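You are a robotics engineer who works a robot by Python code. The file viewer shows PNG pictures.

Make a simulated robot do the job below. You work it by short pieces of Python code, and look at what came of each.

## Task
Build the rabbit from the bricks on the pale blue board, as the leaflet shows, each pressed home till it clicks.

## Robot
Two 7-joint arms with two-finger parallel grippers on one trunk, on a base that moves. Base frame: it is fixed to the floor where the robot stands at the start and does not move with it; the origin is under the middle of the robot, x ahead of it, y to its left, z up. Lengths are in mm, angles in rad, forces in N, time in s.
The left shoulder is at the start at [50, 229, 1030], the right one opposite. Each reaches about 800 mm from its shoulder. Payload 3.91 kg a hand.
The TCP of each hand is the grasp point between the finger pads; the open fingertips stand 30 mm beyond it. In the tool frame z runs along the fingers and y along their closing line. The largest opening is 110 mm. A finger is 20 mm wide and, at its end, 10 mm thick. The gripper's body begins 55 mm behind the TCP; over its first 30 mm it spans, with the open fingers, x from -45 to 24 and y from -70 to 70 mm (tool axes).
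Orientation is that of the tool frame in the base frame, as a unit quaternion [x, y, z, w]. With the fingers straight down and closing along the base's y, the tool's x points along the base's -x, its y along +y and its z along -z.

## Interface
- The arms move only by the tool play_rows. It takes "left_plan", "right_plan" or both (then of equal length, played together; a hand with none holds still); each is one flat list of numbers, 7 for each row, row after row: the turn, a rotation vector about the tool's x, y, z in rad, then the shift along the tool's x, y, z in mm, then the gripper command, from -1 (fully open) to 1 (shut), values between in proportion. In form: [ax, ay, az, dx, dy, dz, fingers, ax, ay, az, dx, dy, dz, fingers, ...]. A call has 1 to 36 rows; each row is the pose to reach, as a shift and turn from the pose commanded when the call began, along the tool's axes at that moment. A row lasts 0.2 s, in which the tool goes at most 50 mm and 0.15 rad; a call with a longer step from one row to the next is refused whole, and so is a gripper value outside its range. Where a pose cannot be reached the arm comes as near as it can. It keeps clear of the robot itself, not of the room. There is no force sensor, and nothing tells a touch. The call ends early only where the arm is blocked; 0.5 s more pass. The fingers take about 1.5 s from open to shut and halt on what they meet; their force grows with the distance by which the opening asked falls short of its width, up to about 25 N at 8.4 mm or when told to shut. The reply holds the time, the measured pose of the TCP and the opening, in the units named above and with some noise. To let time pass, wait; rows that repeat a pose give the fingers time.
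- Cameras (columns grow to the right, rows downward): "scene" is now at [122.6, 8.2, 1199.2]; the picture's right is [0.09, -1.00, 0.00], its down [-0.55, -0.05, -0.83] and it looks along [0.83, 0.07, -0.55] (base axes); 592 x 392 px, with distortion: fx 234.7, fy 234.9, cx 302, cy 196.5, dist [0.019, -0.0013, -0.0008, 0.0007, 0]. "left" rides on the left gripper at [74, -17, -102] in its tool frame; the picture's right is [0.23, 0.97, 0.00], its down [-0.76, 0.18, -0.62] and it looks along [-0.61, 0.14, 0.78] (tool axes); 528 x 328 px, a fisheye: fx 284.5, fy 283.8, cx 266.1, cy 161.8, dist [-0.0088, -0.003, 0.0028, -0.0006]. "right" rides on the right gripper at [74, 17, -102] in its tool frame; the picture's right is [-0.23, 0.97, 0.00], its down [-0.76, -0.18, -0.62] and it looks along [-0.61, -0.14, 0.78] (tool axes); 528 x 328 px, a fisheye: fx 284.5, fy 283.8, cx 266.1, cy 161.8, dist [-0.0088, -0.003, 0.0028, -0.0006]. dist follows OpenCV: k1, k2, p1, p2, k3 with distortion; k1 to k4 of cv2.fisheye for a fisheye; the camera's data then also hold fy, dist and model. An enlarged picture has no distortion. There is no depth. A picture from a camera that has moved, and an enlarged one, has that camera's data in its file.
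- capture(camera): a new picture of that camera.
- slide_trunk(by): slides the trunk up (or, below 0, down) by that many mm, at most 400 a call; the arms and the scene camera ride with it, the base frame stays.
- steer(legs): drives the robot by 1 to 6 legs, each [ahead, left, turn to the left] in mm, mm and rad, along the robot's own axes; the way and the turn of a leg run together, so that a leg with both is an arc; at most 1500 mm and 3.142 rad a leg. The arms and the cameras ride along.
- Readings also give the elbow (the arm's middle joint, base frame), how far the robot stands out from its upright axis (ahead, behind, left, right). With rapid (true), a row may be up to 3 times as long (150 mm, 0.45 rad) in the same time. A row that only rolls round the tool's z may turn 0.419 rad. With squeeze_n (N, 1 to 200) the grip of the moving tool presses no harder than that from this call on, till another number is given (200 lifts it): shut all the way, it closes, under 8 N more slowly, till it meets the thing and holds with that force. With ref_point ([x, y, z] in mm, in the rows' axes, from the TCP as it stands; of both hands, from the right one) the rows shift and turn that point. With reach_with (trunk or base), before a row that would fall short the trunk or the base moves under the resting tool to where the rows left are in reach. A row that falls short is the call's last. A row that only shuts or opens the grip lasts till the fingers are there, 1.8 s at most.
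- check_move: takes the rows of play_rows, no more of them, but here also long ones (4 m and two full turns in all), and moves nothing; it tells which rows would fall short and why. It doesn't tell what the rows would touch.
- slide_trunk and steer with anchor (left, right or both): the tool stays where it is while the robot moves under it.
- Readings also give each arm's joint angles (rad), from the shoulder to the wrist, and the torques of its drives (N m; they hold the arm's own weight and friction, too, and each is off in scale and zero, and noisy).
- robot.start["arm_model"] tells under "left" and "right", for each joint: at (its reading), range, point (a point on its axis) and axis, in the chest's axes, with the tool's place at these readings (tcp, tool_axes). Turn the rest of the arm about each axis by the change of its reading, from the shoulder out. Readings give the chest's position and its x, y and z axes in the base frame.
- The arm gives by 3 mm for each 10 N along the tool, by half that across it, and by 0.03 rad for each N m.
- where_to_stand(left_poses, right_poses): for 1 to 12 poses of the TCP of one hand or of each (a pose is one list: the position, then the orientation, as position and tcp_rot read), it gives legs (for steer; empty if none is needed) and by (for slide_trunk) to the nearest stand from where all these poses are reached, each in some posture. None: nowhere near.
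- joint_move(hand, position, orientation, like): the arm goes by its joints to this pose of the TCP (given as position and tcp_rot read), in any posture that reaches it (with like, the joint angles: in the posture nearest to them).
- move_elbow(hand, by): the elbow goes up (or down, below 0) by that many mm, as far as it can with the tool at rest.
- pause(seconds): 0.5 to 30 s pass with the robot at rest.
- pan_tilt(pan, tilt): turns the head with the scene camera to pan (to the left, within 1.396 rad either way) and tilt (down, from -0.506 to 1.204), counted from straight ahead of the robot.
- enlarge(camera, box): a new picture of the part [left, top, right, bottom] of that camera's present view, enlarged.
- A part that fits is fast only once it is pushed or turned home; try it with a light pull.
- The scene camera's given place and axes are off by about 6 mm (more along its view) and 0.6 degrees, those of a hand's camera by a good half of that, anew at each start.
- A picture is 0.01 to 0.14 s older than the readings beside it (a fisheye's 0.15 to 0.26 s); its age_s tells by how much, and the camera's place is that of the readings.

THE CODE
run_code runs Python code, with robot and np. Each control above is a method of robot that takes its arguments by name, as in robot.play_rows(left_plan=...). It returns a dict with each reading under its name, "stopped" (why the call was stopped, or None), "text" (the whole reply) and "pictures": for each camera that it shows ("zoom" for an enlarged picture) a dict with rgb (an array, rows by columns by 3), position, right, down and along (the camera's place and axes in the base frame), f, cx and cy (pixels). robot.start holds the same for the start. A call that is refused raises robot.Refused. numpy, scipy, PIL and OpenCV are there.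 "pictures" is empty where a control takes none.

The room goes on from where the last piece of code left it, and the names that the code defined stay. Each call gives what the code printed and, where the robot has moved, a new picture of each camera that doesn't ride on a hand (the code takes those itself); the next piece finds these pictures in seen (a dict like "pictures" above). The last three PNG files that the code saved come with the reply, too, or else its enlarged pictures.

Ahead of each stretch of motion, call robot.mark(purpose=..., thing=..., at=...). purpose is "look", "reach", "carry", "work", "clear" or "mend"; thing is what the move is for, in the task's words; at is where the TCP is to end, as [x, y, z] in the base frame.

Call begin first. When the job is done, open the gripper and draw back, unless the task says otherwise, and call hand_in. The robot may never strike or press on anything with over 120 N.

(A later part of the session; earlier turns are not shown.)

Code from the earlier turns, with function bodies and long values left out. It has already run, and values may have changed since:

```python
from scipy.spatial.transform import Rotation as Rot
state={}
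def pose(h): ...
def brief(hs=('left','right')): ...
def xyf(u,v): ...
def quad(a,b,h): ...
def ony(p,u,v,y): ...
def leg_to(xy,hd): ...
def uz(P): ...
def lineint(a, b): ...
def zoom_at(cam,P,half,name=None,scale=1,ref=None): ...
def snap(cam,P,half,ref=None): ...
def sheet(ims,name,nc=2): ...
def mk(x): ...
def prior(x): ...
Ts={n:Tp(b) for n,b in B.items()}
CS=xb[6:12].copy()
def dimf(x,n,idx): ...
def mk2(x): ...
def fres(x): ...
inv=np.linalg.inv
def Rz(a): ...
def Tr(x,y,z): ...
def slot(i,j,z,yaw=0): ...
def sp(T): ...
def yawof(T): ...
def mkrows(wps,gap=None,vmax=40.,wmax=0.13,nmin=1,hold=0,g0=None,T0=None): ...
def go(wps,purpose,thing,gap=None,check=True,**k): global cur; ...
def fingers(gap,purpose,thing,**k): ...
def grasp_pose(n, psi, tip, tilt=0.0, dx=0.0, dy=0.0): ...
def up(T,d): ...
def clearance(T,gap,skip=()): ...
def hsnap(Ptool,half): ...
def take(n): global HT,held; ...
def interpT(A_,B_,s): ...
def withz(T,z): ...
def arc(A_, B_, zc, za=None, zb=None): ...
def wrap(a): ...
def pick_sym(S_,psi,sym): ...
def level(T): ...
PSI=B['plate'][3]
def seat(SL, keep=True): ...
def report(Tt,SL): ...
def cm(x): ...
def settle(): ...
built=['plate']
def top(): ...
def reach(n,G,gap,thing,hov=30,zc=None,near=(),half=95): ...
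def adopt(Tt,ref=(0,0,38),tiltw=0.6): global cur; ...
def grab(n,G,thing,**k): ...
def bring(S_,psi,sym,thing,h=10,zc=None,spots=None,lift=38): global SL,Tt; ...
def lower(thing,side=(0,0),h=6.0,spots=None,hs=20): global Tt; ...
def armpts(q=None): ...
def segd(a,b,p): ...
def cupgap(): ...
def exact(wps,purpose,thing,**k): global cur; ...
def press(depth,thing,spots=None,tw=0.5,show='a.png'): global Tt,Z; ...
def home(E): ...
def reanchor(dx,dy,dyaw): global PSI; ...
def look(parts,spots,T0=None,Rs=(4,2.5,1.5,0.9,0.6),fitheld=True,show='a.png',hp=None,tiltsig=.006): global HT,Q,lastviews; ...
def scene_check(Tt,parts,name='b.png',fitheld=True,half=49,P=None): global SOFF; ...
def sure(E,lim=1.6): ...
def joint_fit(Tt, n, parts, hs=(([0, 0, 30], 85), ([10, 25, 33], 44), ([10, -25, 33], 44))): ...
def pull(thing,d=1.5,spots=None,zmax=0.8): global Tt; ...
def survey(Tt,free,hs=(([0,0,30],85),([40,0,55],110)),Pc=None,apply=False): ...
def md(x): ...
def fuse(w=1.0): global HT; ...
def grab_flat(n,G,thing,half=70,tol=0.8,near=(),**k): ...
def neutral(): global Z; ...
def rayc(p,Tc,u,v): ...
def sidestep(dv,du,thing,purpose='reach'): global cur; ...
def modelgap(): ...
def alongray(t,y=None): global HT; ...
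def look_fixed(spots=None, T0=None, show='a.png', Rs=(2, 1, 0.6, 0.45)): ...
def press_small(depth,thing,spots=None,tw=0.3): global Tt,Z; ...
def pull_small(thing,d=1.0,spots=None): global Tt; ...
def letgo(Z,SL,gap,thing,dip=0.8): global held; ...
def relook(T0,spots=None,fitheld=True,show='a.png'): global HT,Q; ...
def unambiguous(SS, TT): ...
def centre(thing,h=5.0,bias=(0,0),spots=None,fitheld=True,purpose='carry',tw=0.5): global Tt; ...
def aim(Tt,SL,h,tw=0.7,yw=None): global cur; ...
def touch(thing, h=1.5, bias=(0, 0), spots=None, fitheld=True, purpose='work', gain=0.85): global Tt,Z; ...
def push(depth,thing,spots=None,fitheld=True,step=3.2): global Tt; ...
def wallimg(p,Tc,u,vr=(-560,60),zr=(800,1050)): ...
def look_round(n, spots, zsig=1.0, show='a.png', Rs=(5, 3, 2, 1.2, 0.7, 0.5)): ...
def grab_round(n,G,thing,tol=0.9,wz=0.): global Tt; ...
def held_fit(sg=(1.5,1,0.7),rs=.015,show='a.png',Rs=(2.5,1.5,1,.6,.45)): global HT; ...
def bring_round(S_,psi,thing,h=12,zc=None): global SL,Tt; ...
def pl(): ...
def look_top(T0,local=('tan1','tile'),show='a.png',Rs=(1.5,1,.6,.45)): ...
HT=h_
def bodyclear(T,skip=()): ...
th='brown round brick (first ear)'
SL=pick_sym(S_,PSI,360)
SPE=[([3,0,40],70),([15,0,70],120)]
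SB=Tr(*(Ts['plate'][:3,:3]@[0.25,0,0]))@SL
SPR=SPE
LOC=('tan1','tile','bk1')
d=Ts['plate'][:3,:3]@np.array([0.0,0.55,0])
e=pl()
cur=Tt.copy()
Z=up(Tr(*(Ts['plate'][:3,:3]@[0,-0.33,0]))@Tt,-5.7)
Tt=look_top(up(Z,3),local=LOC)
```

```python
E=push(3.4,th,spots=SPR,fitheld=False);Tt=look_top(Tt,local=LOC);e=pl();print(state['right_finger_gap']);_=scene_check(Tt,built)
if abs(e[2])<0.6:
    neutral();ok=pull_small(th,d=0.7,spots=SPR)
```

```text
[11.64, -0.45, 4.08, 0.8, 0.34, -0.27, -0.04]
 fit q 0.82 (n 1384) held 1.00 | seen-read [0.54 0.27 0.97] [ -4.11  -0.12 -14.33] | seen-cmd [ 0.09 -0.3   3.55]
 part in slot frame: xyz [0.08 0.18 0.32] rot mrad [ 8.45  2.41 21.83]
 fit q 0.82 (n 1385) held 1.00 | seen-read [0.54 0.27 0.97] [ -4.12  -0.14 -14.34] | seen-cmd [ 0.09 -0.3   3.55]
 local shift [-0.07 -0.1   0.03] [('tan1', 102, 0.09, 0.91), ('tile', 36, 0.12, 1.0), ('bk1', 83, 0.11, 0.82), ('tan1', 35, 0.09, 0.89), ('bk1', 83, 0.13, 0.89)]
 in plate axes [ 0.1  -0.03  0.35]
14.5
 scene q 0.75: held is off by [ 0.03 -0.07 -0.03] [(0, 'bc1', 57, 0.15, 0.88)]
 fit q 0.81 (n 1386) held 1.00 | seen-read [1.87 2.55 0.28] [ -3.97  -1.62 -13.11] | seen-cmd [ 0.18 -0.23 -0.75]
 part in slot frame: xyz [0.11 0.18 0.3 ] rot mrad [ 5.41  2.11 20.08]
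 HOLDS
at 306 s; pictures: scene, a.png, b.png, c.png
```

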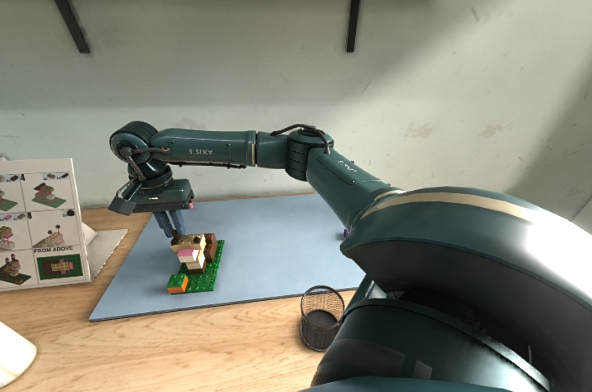

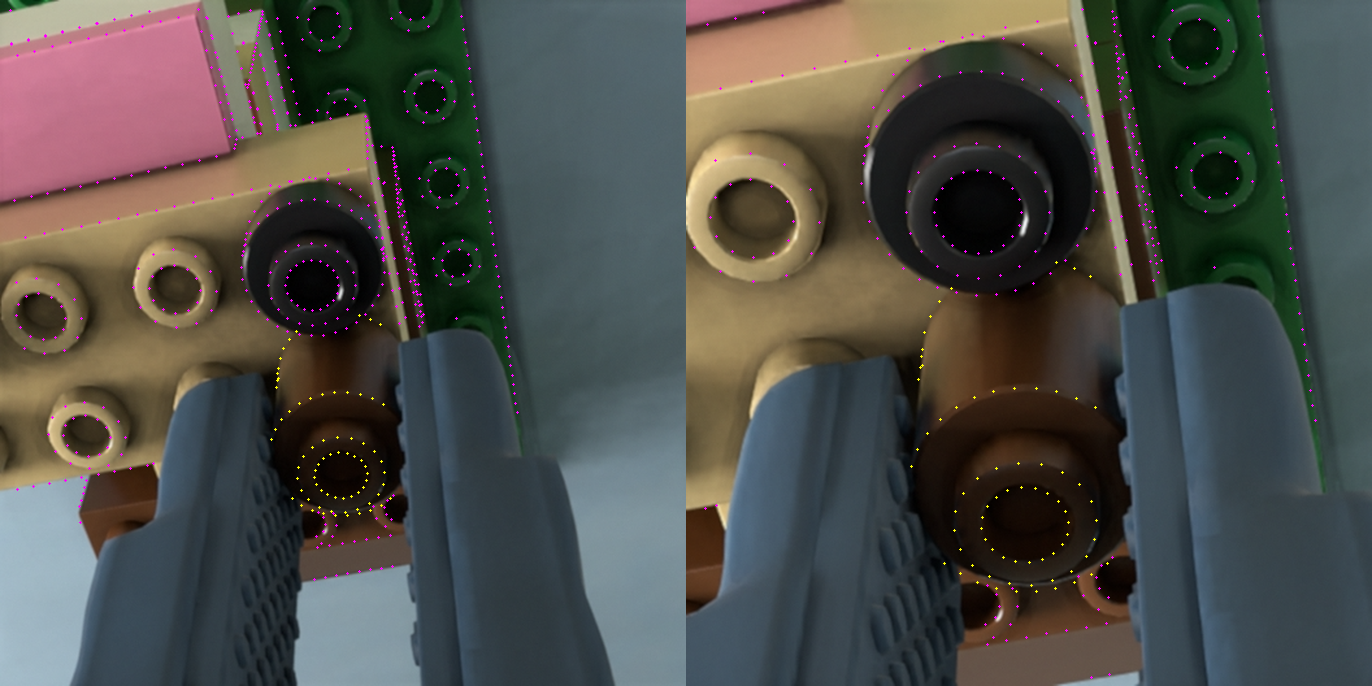

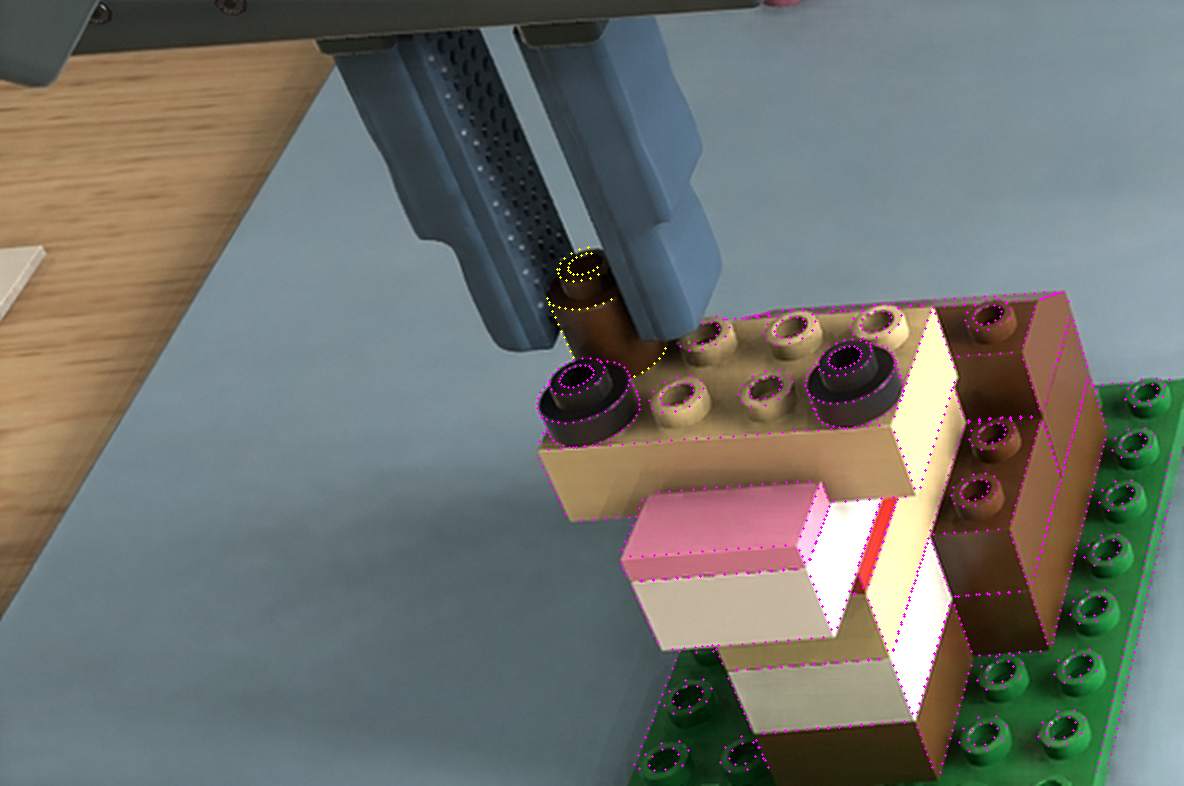

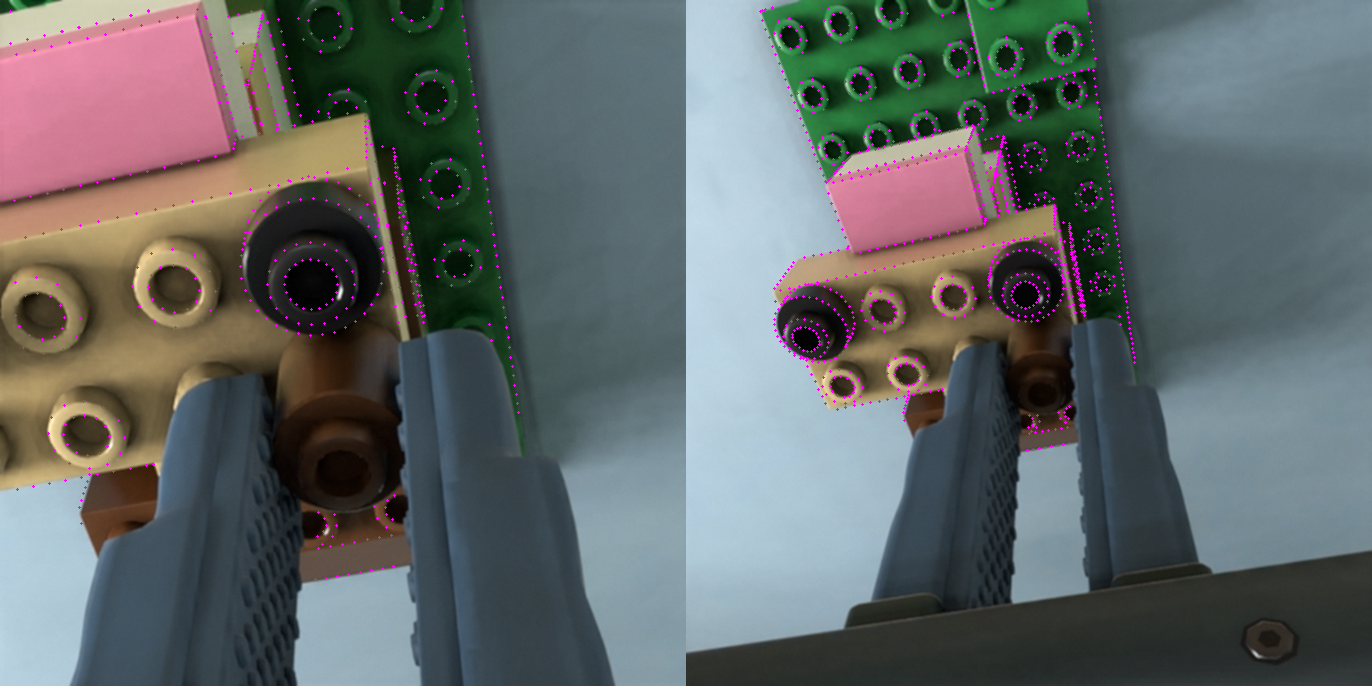

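```python
letgo(Z,SL,23,th,dip=3.2)
go([up(Z,12),up(Z,24)],'clear',th,gap=30,g0=1)
n='bc2';th='brown round brick (second ear)'
G=grasp_pose(n,-0.6,9.8,dx=-0.8);print(clearance(G,30,skip=(n,)),bodyclear(G,(n,)))
A_=cur.copy();w=[withz(interpT(A_,G,.05),A_[2,3]+6),withz(interpT(A_,G,.3),A_[2,3]+4),withz(interpT(A_,G,.92),880),up(G,42),up(G,22)]
print([(x[:3,3].round(),clearance(x,30)) for x in w])
go(w,'reach',th,gap=30);settle();brief(['right']);print(cupgap(),modelgap())
T2=look_round(n,[([0,0,42],48)],Rs=(7,5,3,2,1.2,.7,.5))
sv2=snap('scene',Ts['tan1'][:3,3]+[0,0,10],49);overlay(sv2,camT(sv2)@Tx(CS),Ts,[],2).save('b.png')
```

```text
{} {'body': (71.5, 'pur'), 'cam': (94.5, 'pur')}
[(array([762.,  29., 950.]), {}), (array([ 778., -104.,  948.]), {}), (array([ 819., -434.,  880.]), {}), (array([ 825., -476.,  852.]), {}), (array([ 825., -476.,  832.]), {'bc2': 10.2})]
right [ 813.  -480.6  835. ] yaw -0.614 z-axis [-0.003, -0.01, -1.0] gap 30.2 q [1.356, 2.335, -1.777, 2.124, -1.639, 1.194, -1.723] elbow [605.0, -663.3, 1139.9]
t 312.3 stopped None base [287.3, -296.6, 1.015] chest z 1100.8 out [452.0, 295.0, 595.0, 591.0]
202 425
 round fit [(73, 0.09, 0.92)] seen-read [ 2.4  -3.94 -0.35] seen-cmd [-8.73 -8.68  4.47]
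at 312 s; pictures: scene, a.png, b.png
```

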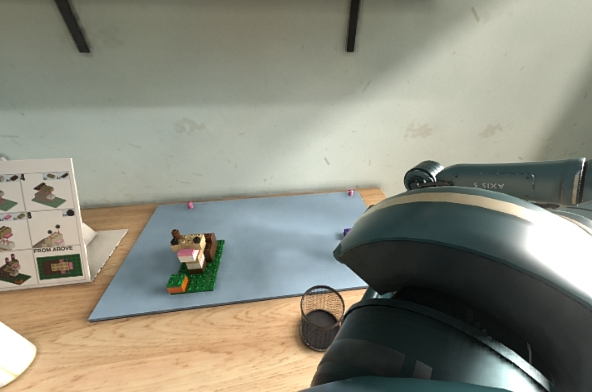

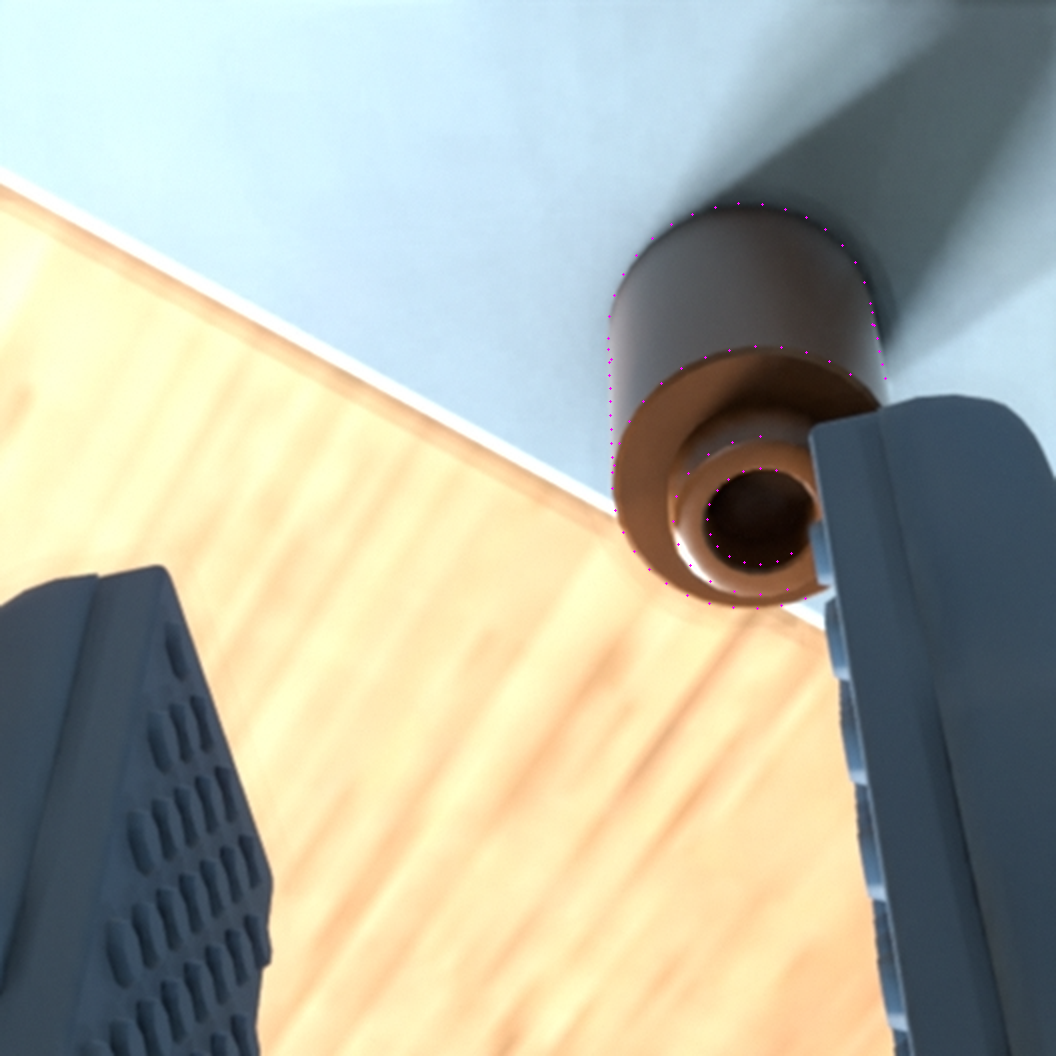

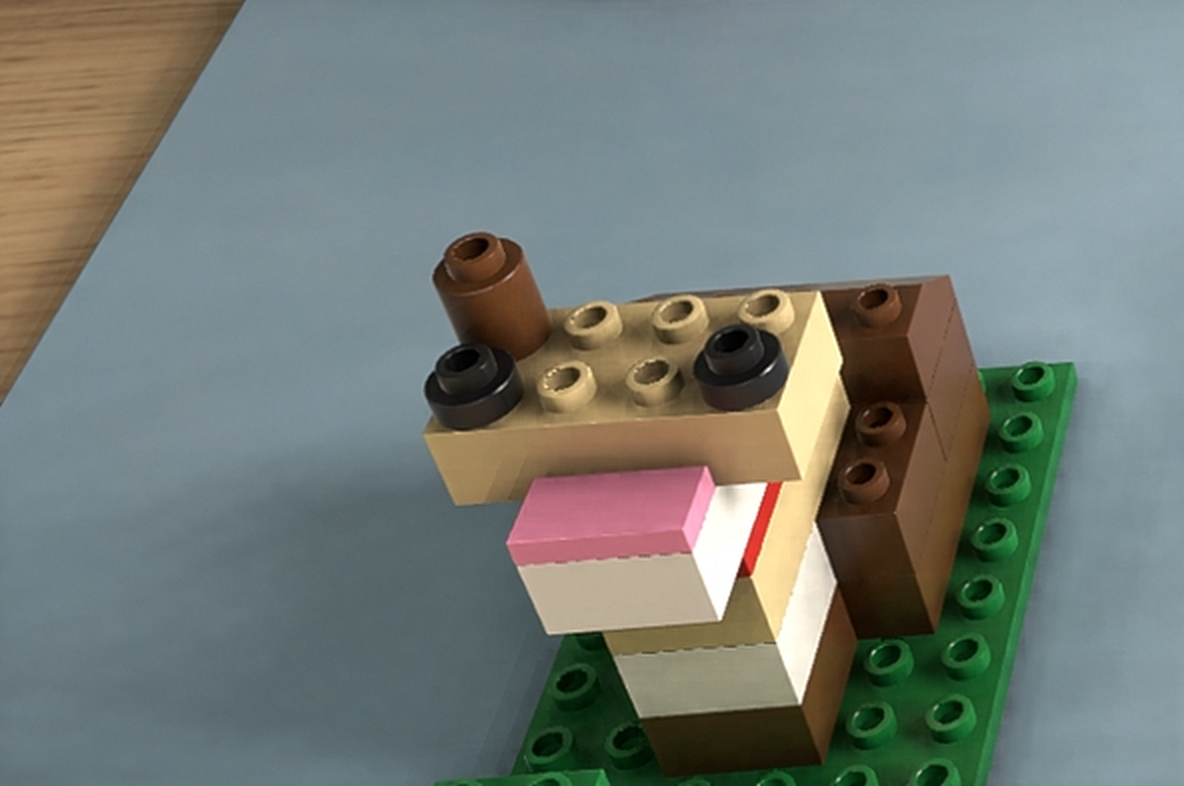

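```python
adopt(T2,ref=(0,0,30),tiltw=0.5)
go([up(G,19),up(G,8),G],'reach',th,vmax=10);settle()
Tt=look_round(n,[([0,0,28],44)],show='a.png',Rs=(5,3,2,1.2,.7,.5))
e=ap(inv(G),ap(Tt,np.array([[0,0,30.]])))[0]-[0,0,30];print(' tips off (tool axes)',e)
adopt(Tt,ref=(0,0,30),tiltw=0)
if abs(e[2])>1.5 or np.abs(e[:2]).max()>1.6: exact([G],'reach',th)
fingers(0,'reach',th);settle();take(n);print(' gap',state['right_finger_gap'],'in hand',HT[:3,3])
held_fit(show='c.png');brief(['right'])
```

```text
seen-cmd rot (base axes, mrad) [ -8.05   4.02 -14.61]
 round fit [(107, 0.1, 0.94)] seen-read [ 2.61 -4.23  0.06] seen-cmd [ 0.62  0.11 -1.56]
 tips off (tool axes) [-0.51  0.51  1.56]
 seen-cmd rot (base axes, mrad) [ 0.92 -3.12 -5.59]
 gap 14.7 in hand [ 0.8  0.  39.8]
 held fit [(0, 'bc2', 87, 0.11, 0.93)] [ 0.59 -0.1  39.83] [4.45 3.18]
right [ 821.  -471.5  810.8] yaw -0.599 z-axis [0.004, 0.001, -1.0] gap 14.7 q [1.358, 2.265, -1.854, 2.084, -1.679, 1.11, -1.705] elbow [623.2, -659.2, 1134.1]
t 316.1 stopped None base [287.3, -296.6, 1.015] chest z 1100.8 out [452.0, 295.0, 595.0, 593.0]
at 316 s; pictures: scene, a.png, c.png
```

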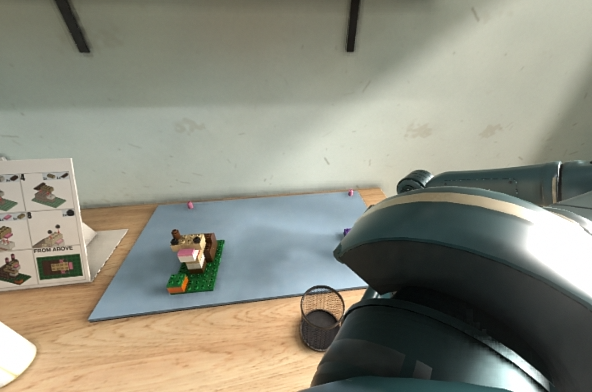

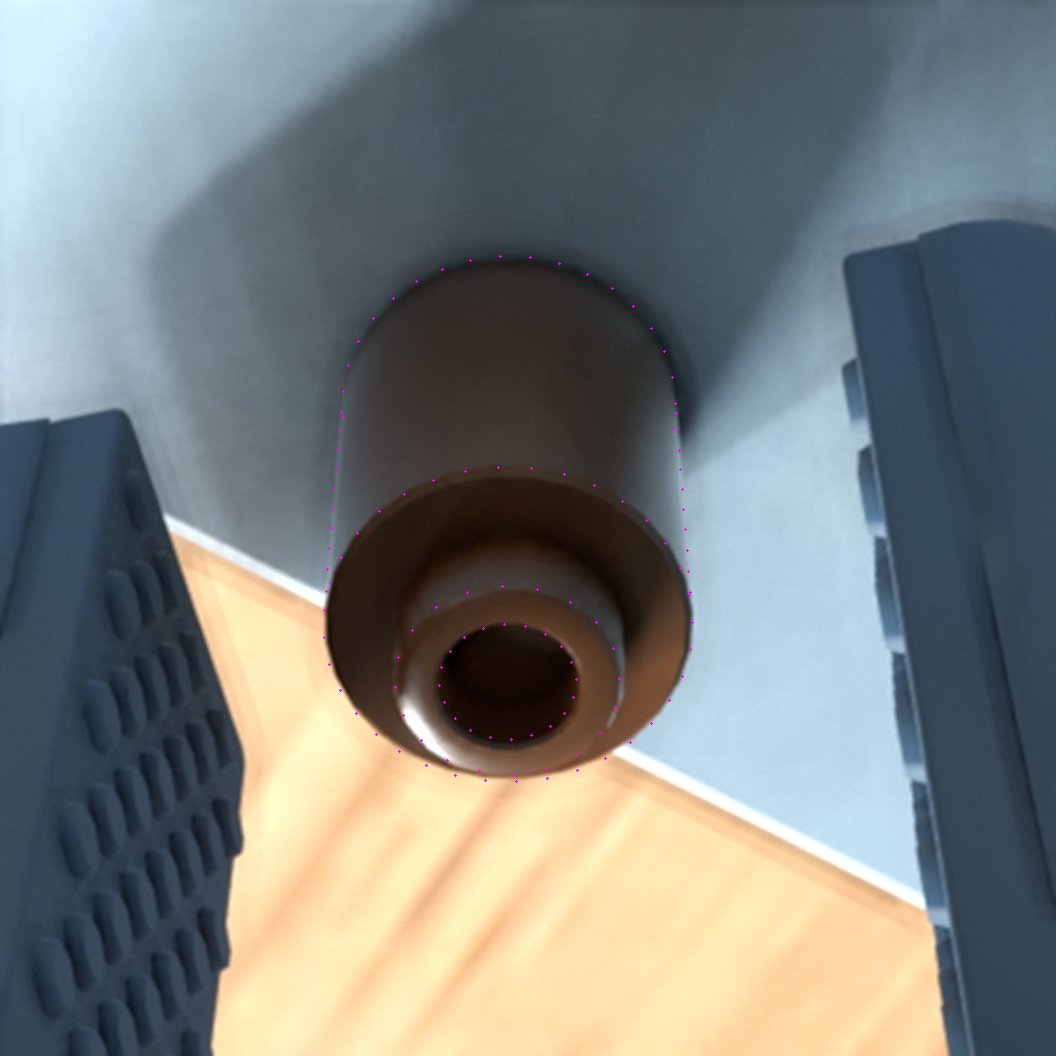

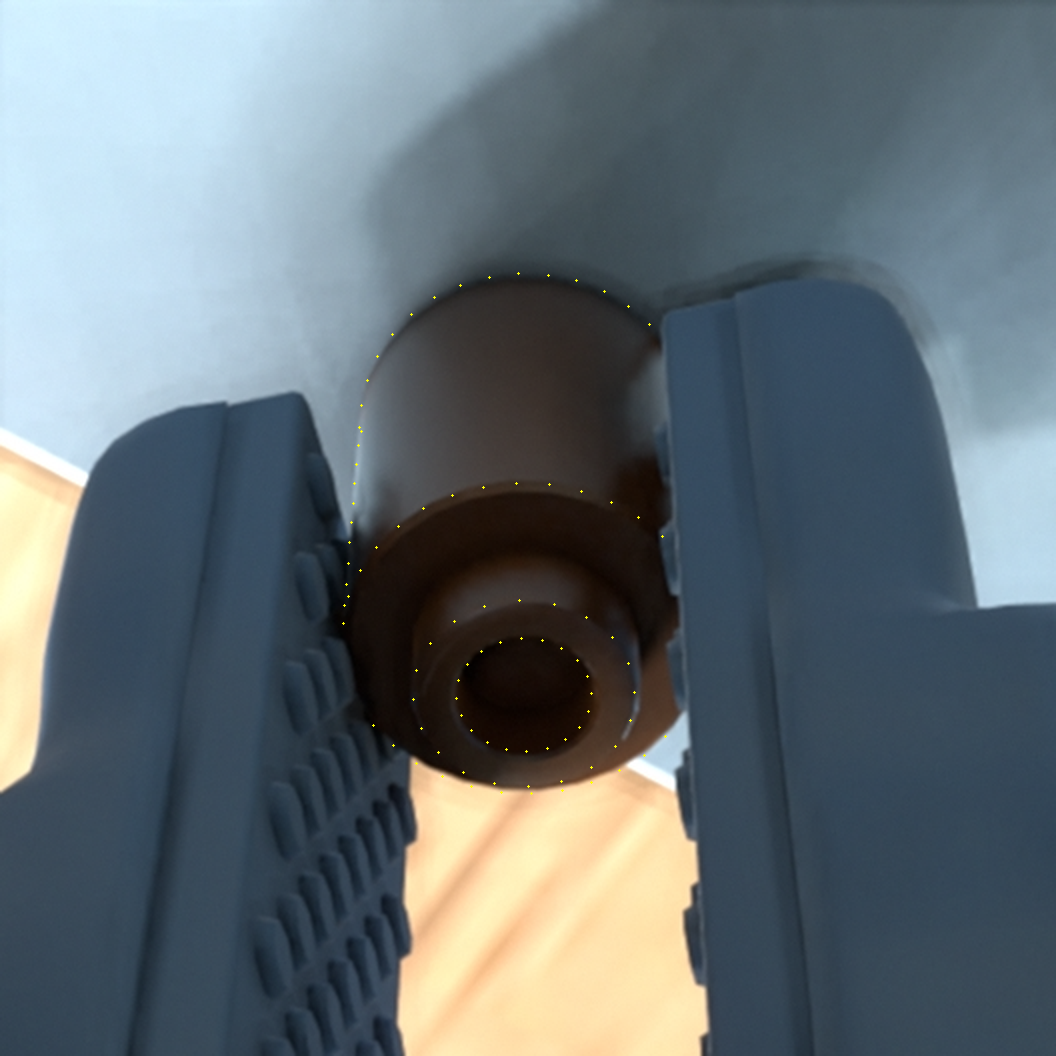

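```python
def for_read(H,off=(0.8,1.5,0.),dyaw=-0.013):
    # the reading at which the hand is seen at H
    return T4(H[:3,3]-np.array(off),Rot.from_euler('z',-dyaw).as_matrix()@H[:3,:3])
S_=slot(5,4,108.8+.8);SL=pick_sym(S_,PSI,360);H=up(seat(SL,False),13.5);print(H[:3,3],clearance(seat(SL,False),15.6),clearance(seat(SL,False),24))
cur=T4(*pose('right'));Hr=for_read(H)
zc=H[2,3]+10
w=[up(cur,18),withz(interpT(cur,Hr,.12),865),withz(interpT(cur,Hr,.6),zc),withz(interpT(cur,Hr,.94),zc),Hr]
go(w,'carry',th);settle();brief(['right'])
held_fit(sg=(.7,.5,.4),show='c.png',Rs=(1.2,.8,.5));alongray(-0.95,y=-0.08)
Tt=look(built,SPR,T0=H,Rs=(6,4,2.5,1.2,.7,.5),fitheld=False,show=None)
LOC=('tan1','tile','bk2');Tt=look_top(Tt,local=LOC);pl();report(Tt,SL);_=scene_check(Tt,built)
```

```text
[765.07   7.53 933.26] {'tan1': 5.7, 'bk2': 3.4} {'tan1': 5.7, 'bk2': 5.9, 'bc1': 12.6}
right [765.2   5.2 932.7] yaw 0.188 z-axis [0.002, -0.004, -1.0] gap 14.7 q [1.497, 0.808, -1.403, 1.574, -1.623, 1.689, -1.555] elbow [806.0, -287.8, 1090.6]
t 320.1 stopped None base [287.3, -296.6, 1.015] chest z 1102.7 out [565.0, 295.0, 595.0, 506.0]
 held fit [(0, 'bc2', 86, 0.1, 0.81)] [ 0.41 -0.15 39.87] [-2.62 -5.55]
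 fit q 0.79 (n 1272) held 1.00 | seen-read [3.07 1.69 0.21] [ -3.09  -1.16 -13.05] | seen-cmd [ 4.96  2.06 -0.85]
 fit q 0.79 (n 1271) held 1.00 | seen-read [3.09 1.69 0.21] [ -3.19  -1.11 -13.33] | seen-cmd [ 4.97  2.06 -0.85]
 local shift [-0.01 -0.11  0.06] [('tan1', 155, 0.07, 0.9), ('tile', 17, 0.15, 1.0), ('bk2', 82, 0.1, 0.76), ('tan1', 58, 0.08, 0.97), ('bk2', 60, 0.11, 0.9)]
 in plate axes [ 3.71 -0.33 13.51]
 part in slot frame: xyz [ 2.89 -2.34 13.51] rot mrad [ 0.08 -0.81 29.27]
 scene q 0.73: held is off by [ 0.23 -0.15  0.11] [(0, 'bc2', 64, 0.15, 0.88)]
at 320 s; pictures: scene, c.png, a.png, b.png
```

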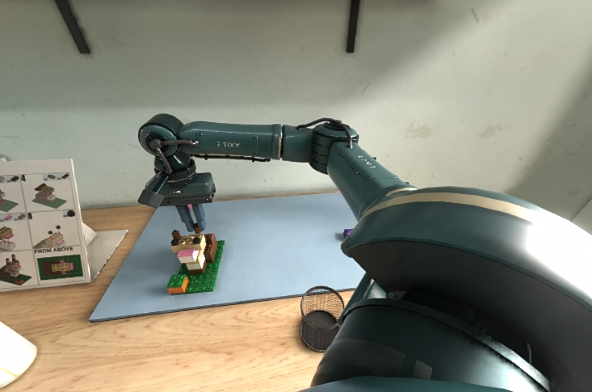

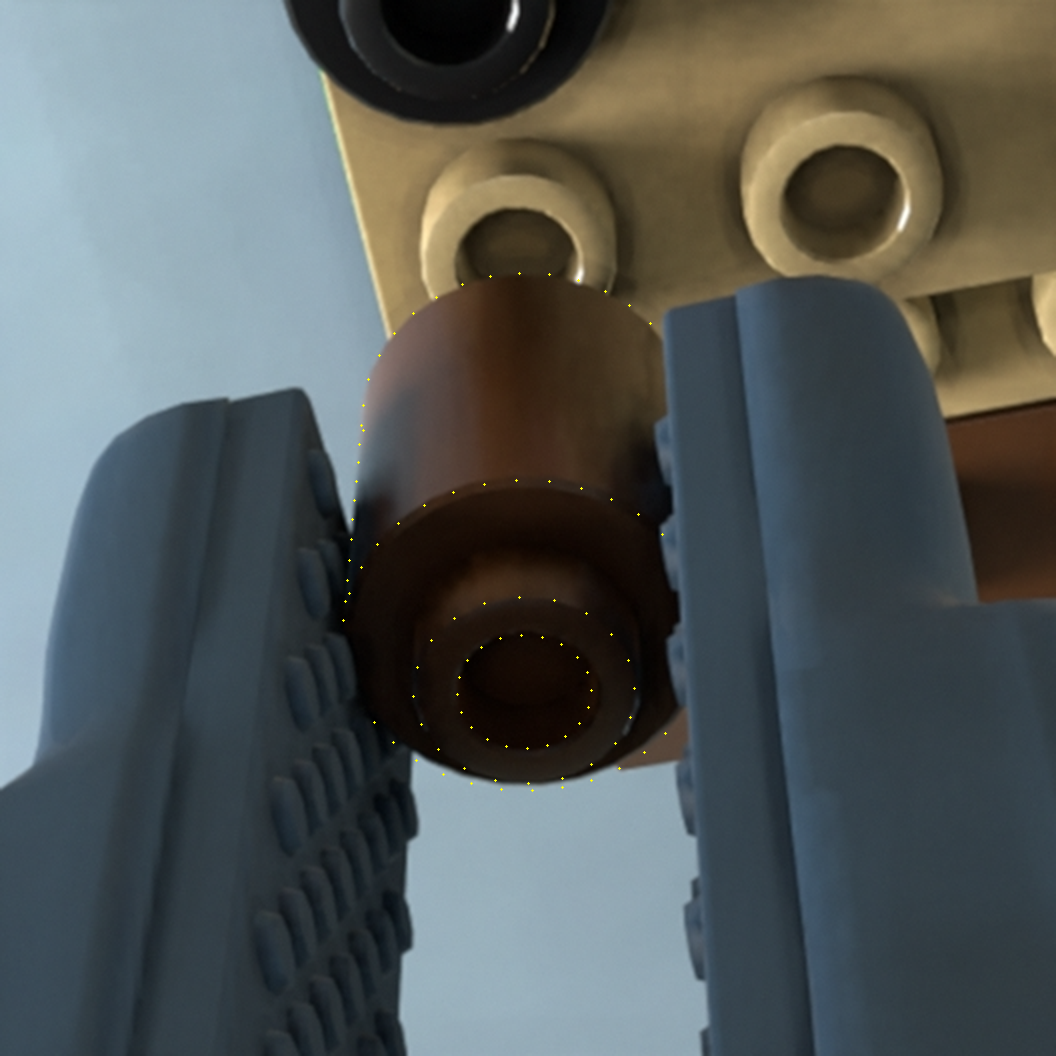

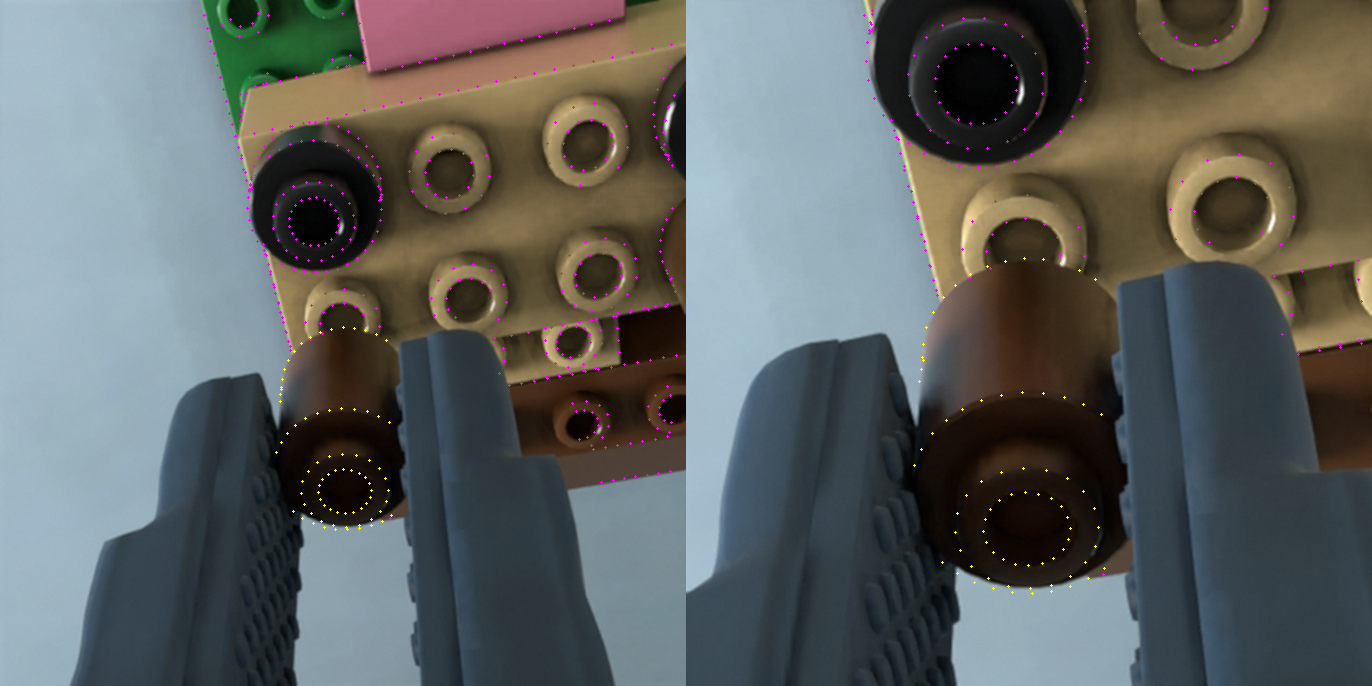

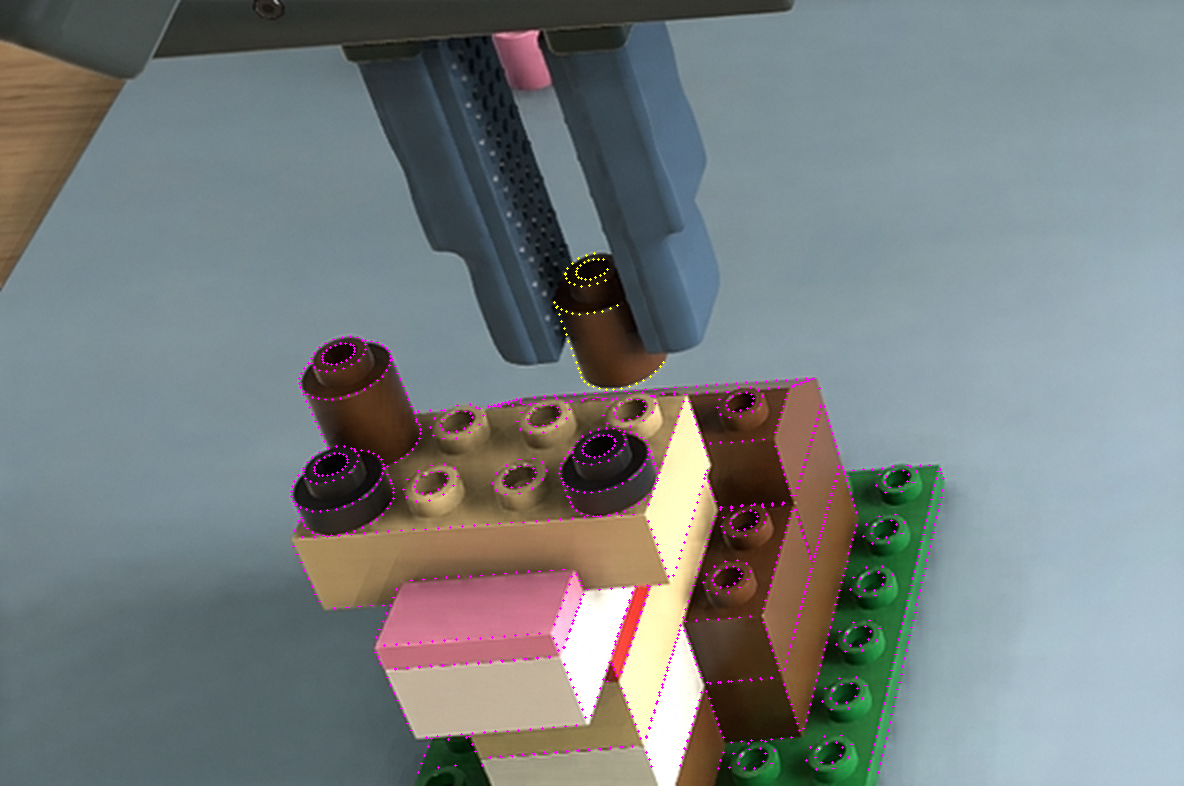

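```python
SB=Tr(*(Ts['plate'][:3,:3]@[0.3,0,0]))@SL
Z=aim(Tt,SB,0,tw=0)
exact([up(Z,11),up(Z,8.8),up(Z,7.6)],'carry',th);settle();brief(['right'])
Tt=look_top(cur,local=LOC);pl();_=scene_check(Tt,built)
```

```text
right [762.2   6.5 926.7] yaw 0.188 z-axis [0.002, -0.004, -1.0] gap 14.7 q [1.487, 0.805, -1.408, 1.585, -1.628, 1.679, -1.543] elbow [809.0, -288.2, 1082.8]
t 321.4 stopped None base [287.3, -296.6, 1.015] chest z 1102.7 out [564.0, 295.0, 595.0, 505.0]
 fit q 0.77 (n 1302) held 1.00 | seen-read [ 2.75  1.95 -0.39] [ -3.37  -1.13 -13.22] | seen-cmd [-0.52  0.63 -0.26]
 local shift [-0.03 -0.13  0.08] [('tan1', 124, 0.09, 0.84), ('tile', 23, 0.16, 1.0), ('bk2', 81, 0.13, 0.78), ('tan1', 42, 0.1, 0.98), ('bk2', 80, 0.12, 0.86)]
 in plate axes [-0.15  0.6   7.43]
 scene q 0.74: held is off by [ 0.06 -0.05  0.02] [(0, 'bc2', 65, 0.17, 0.8)]
at 321 s; pictures: scene, a.png, b.png
```

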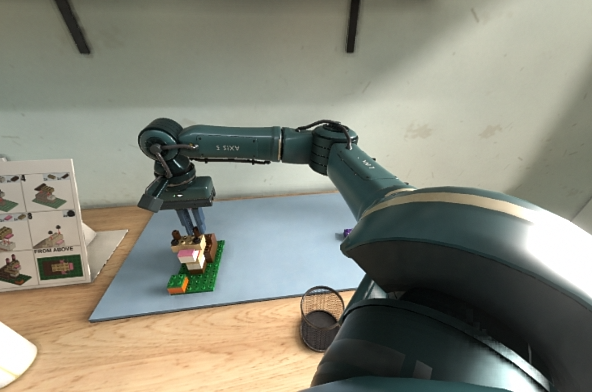

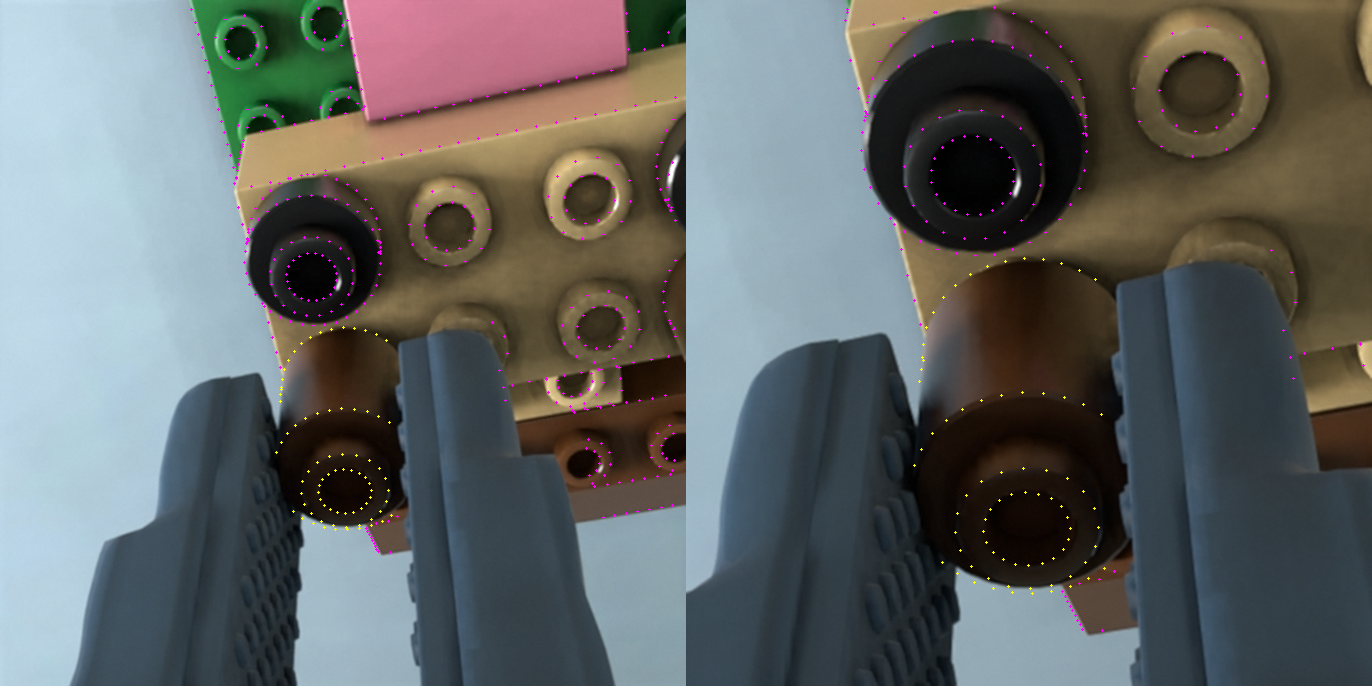

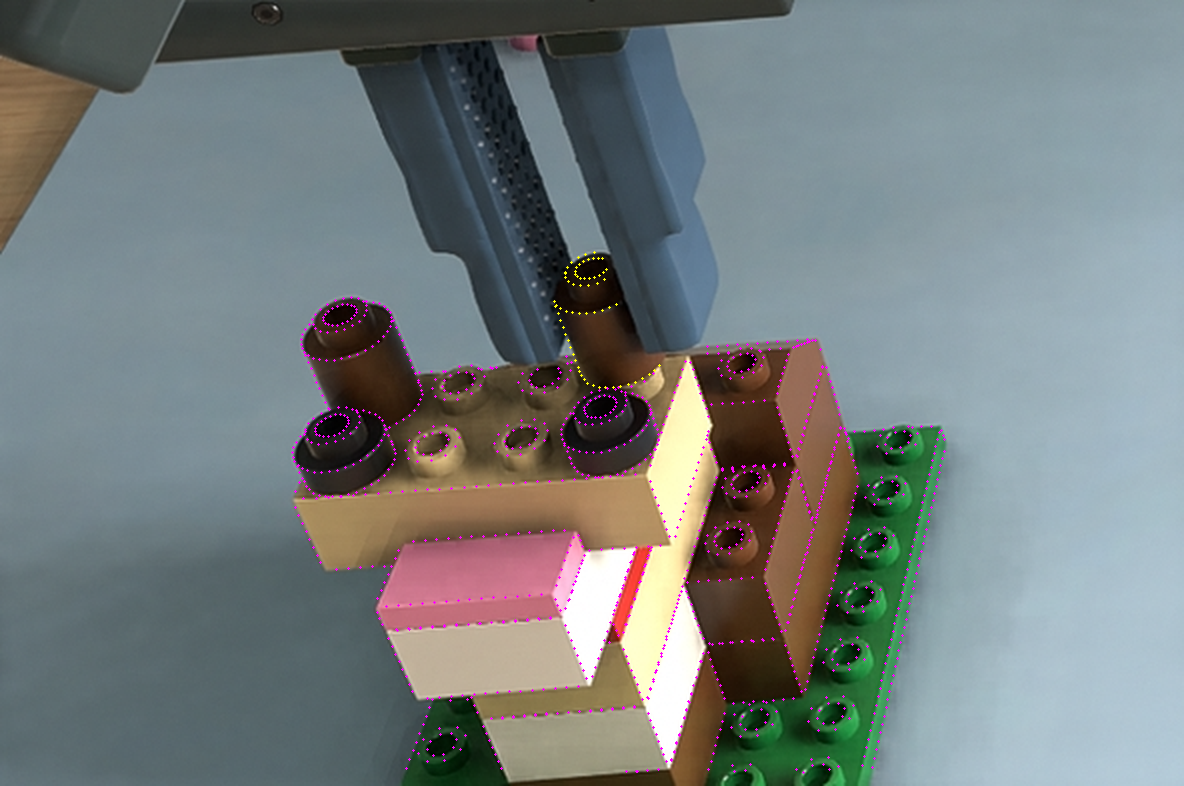

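```python
Rp=Ts['plate'][:3,:3]
cur=Tt.copy();Z=up(Tr(*(Rp@[0.22,-0.3,0]))@Tt,-7.4)
exact([up(Z,7.0),up(Z,5.2)],'carry',th);settle();Tt=look_top(cur,local=LOC);e=pl()
if np.hypot(e[0]-0.1,e[1])<0.42:
    cur=Tt.copy();Z=up(Tr(*(Rp@[-0.4*(e[0]-0.1),-0.4*e[1],0]))@Tt,-e[2]+.2)
    exact([up(Z,4.5),up(Z,3.2),up(Z,1.5)],'work',th+' (onto the stud)');settle();Tt=look_top(up(Z,3),local=LOC);pl()
```

```text
fit q 0.77 (n 1298) held 1.00 | seen-read [ 3.25  1.87 -0.65] [ -4.08   0.31 -14.71] | seen-cmd [-0.57  0.44 -0.2 ]
 local shift [-0.03 -0.13  0.08] [('tan1', 127, 0.09, 0.83), ('tile', 24, 0.16, 1.0), ('bk2', 81, 0.13, 0.77), ('tan1', 46, 0.11, 0.93), ('bk2', 82, 0.1, 0.85)]
 in plate axes [-0.44  0.71  5.1 ]
at 323 s; pictures: scene, a.png
```

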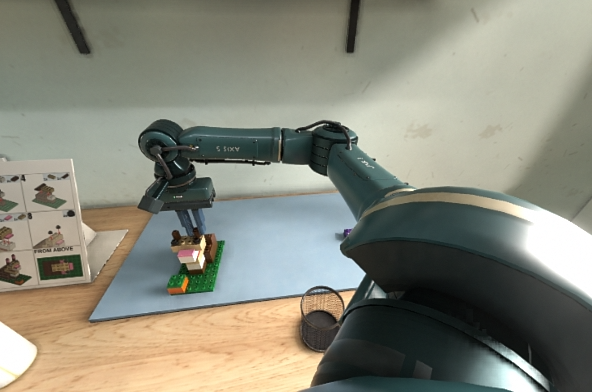

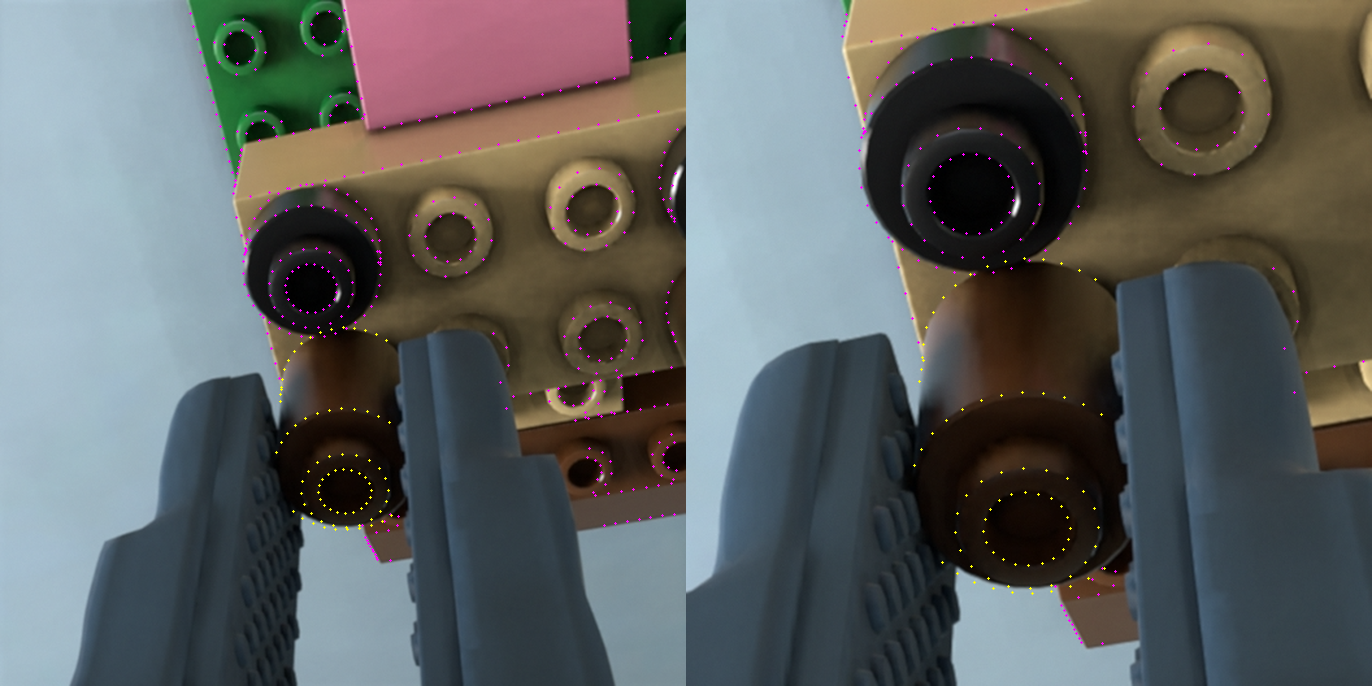

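```python
brief(['right'])
cur=Tt.copy();Z=up(Tr(*(Rp@[0.42,-0.55,0]))@Tt,-5.1)
exact([up(Z,5.0)],'carry',th);settle();brief(['right']);Tt=look_top(cur,local=LOC);e=pl()
if np.hypot(e[0]-0.1,e[1])<0.45:
    cur=Tt.copy();Z=up(Tr(*(Rp@[-0.4*(e[0]-0.1),-0.4*e[1],0]))@Tt,-e[2]+.2)
    exact([up(Z,4.3),up(Z,3.2),up(Z,1.5)],'work',th+' (onto the stud)');settle();Tt=look_top(up(Z,3),local=LOC);pl()
```

```text
right [761.7   5.1 924.7] yaw 0.188 z-axis [0.002, -0.004, -1.0] gap 14.7 q [1.482, 0.805, -1.41, 1.588, -1.632, 1.676, -1.539] elbow [806.1, -289.1, 1085.5]
t 322.5 stopped None base [287.3, -296.6, 1.015] chest z 1102.7 out [563.0, 295.0, 595.0, 505.0]
right [761.8   5.3 923.9] yaw 0.188 z-axis [0.002, -0.004, -1.0] gap 14.7 q [1.482, 0.805, -1.41, 1.588, -1.634, 1.674, -1.541] elbow [806.1, -289.1, 1085.5]
t 323.4 stopped None base [287.3, -296.6, 1.015] chest z 1102.7 out [563.0, 295.0, 595.0, 505.0]
 fit q 0.78 (n 1298) held 1.00 | seen-read [ 2.49  2.3  -0.37] [ -5.49   0.62 -14.07] | seen-cmd [-0.5   0.69 -0.76]
 local shift [-0.03 -0.14  0.09] [('tan1', 127, 0.09, 0.87), ('tile', 24, 0.16, 1.0), ('bk2', 82, 0.11, 0.79), ('tan1', 48, 0.11, 0.92), ('bk2', 82, 0.12, 0.87)]
 in plate axes [-0.44  0.8   4.33]
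at 323 s; pictures: scene, a.png
```

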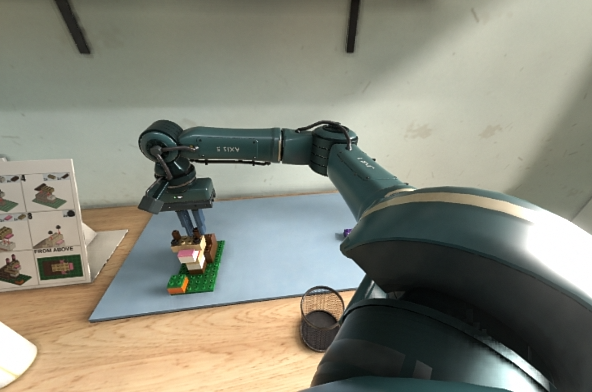

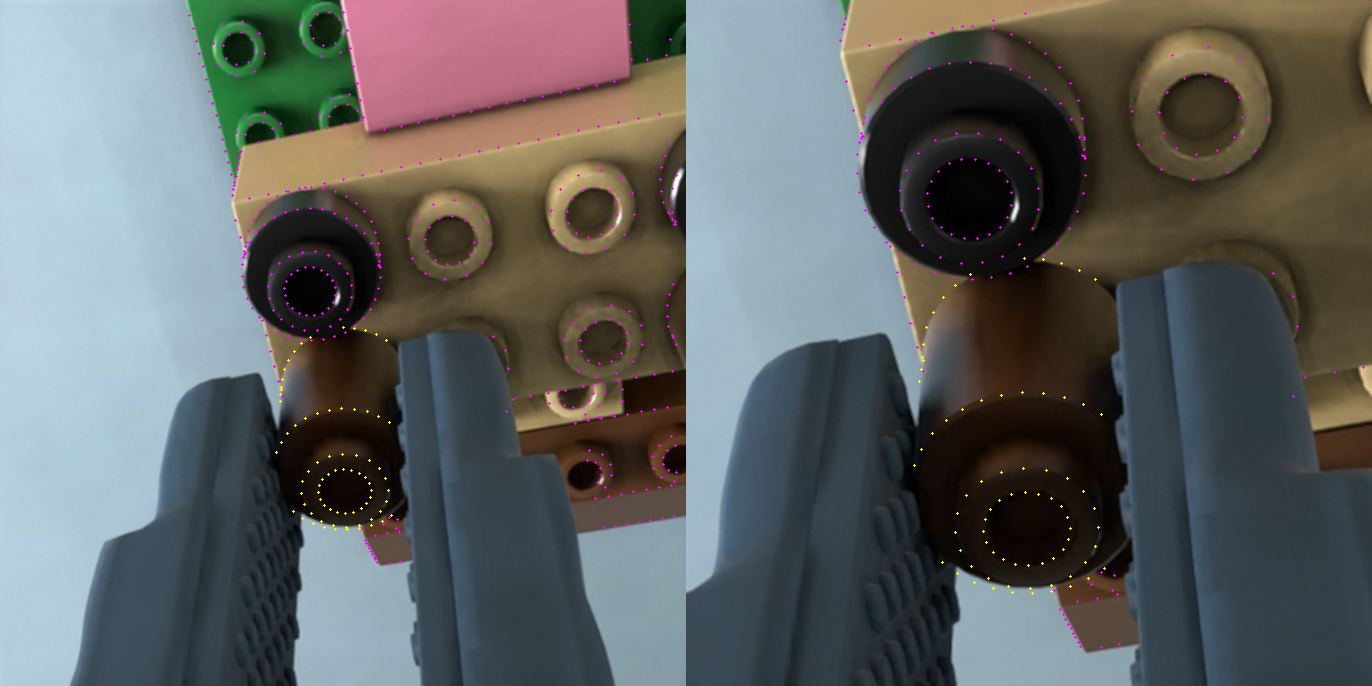

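```python
sv0,Tc0=_
sv1,Tc1=scene_check(Tt,built)
P=Ts['bk2'][:3,3][None]
a=ap(camT(sv0)@inv(Tc0),P)[0];b=ap(camT(sv1)@inv(Tc1),P)[0]
print('model by scene camera then/now',a,b,b-a)
print(state['right_joint torques']);
for i in range(3):
    p=robot.capture(camera='scene');print({k:p[k] for k in p if 'right' in k and ('pos' in k or 'joint ang' in k)})
```

```text
scene q 0.74: held is off by [0.03 0.05 0.06] [(0, 'bc2', 60, 0.17, 0.8)]
model by scene camera then/now [754.72  -0.37 873.31] [754.21  -0.53 873.36] [-0.5  -0.16  0.05]
[13.47, 0.76, 6.08, 0.57, 0.06, -0.12, -0.04]
{}
{}
{}
at 323 s; pictures: b.png
```

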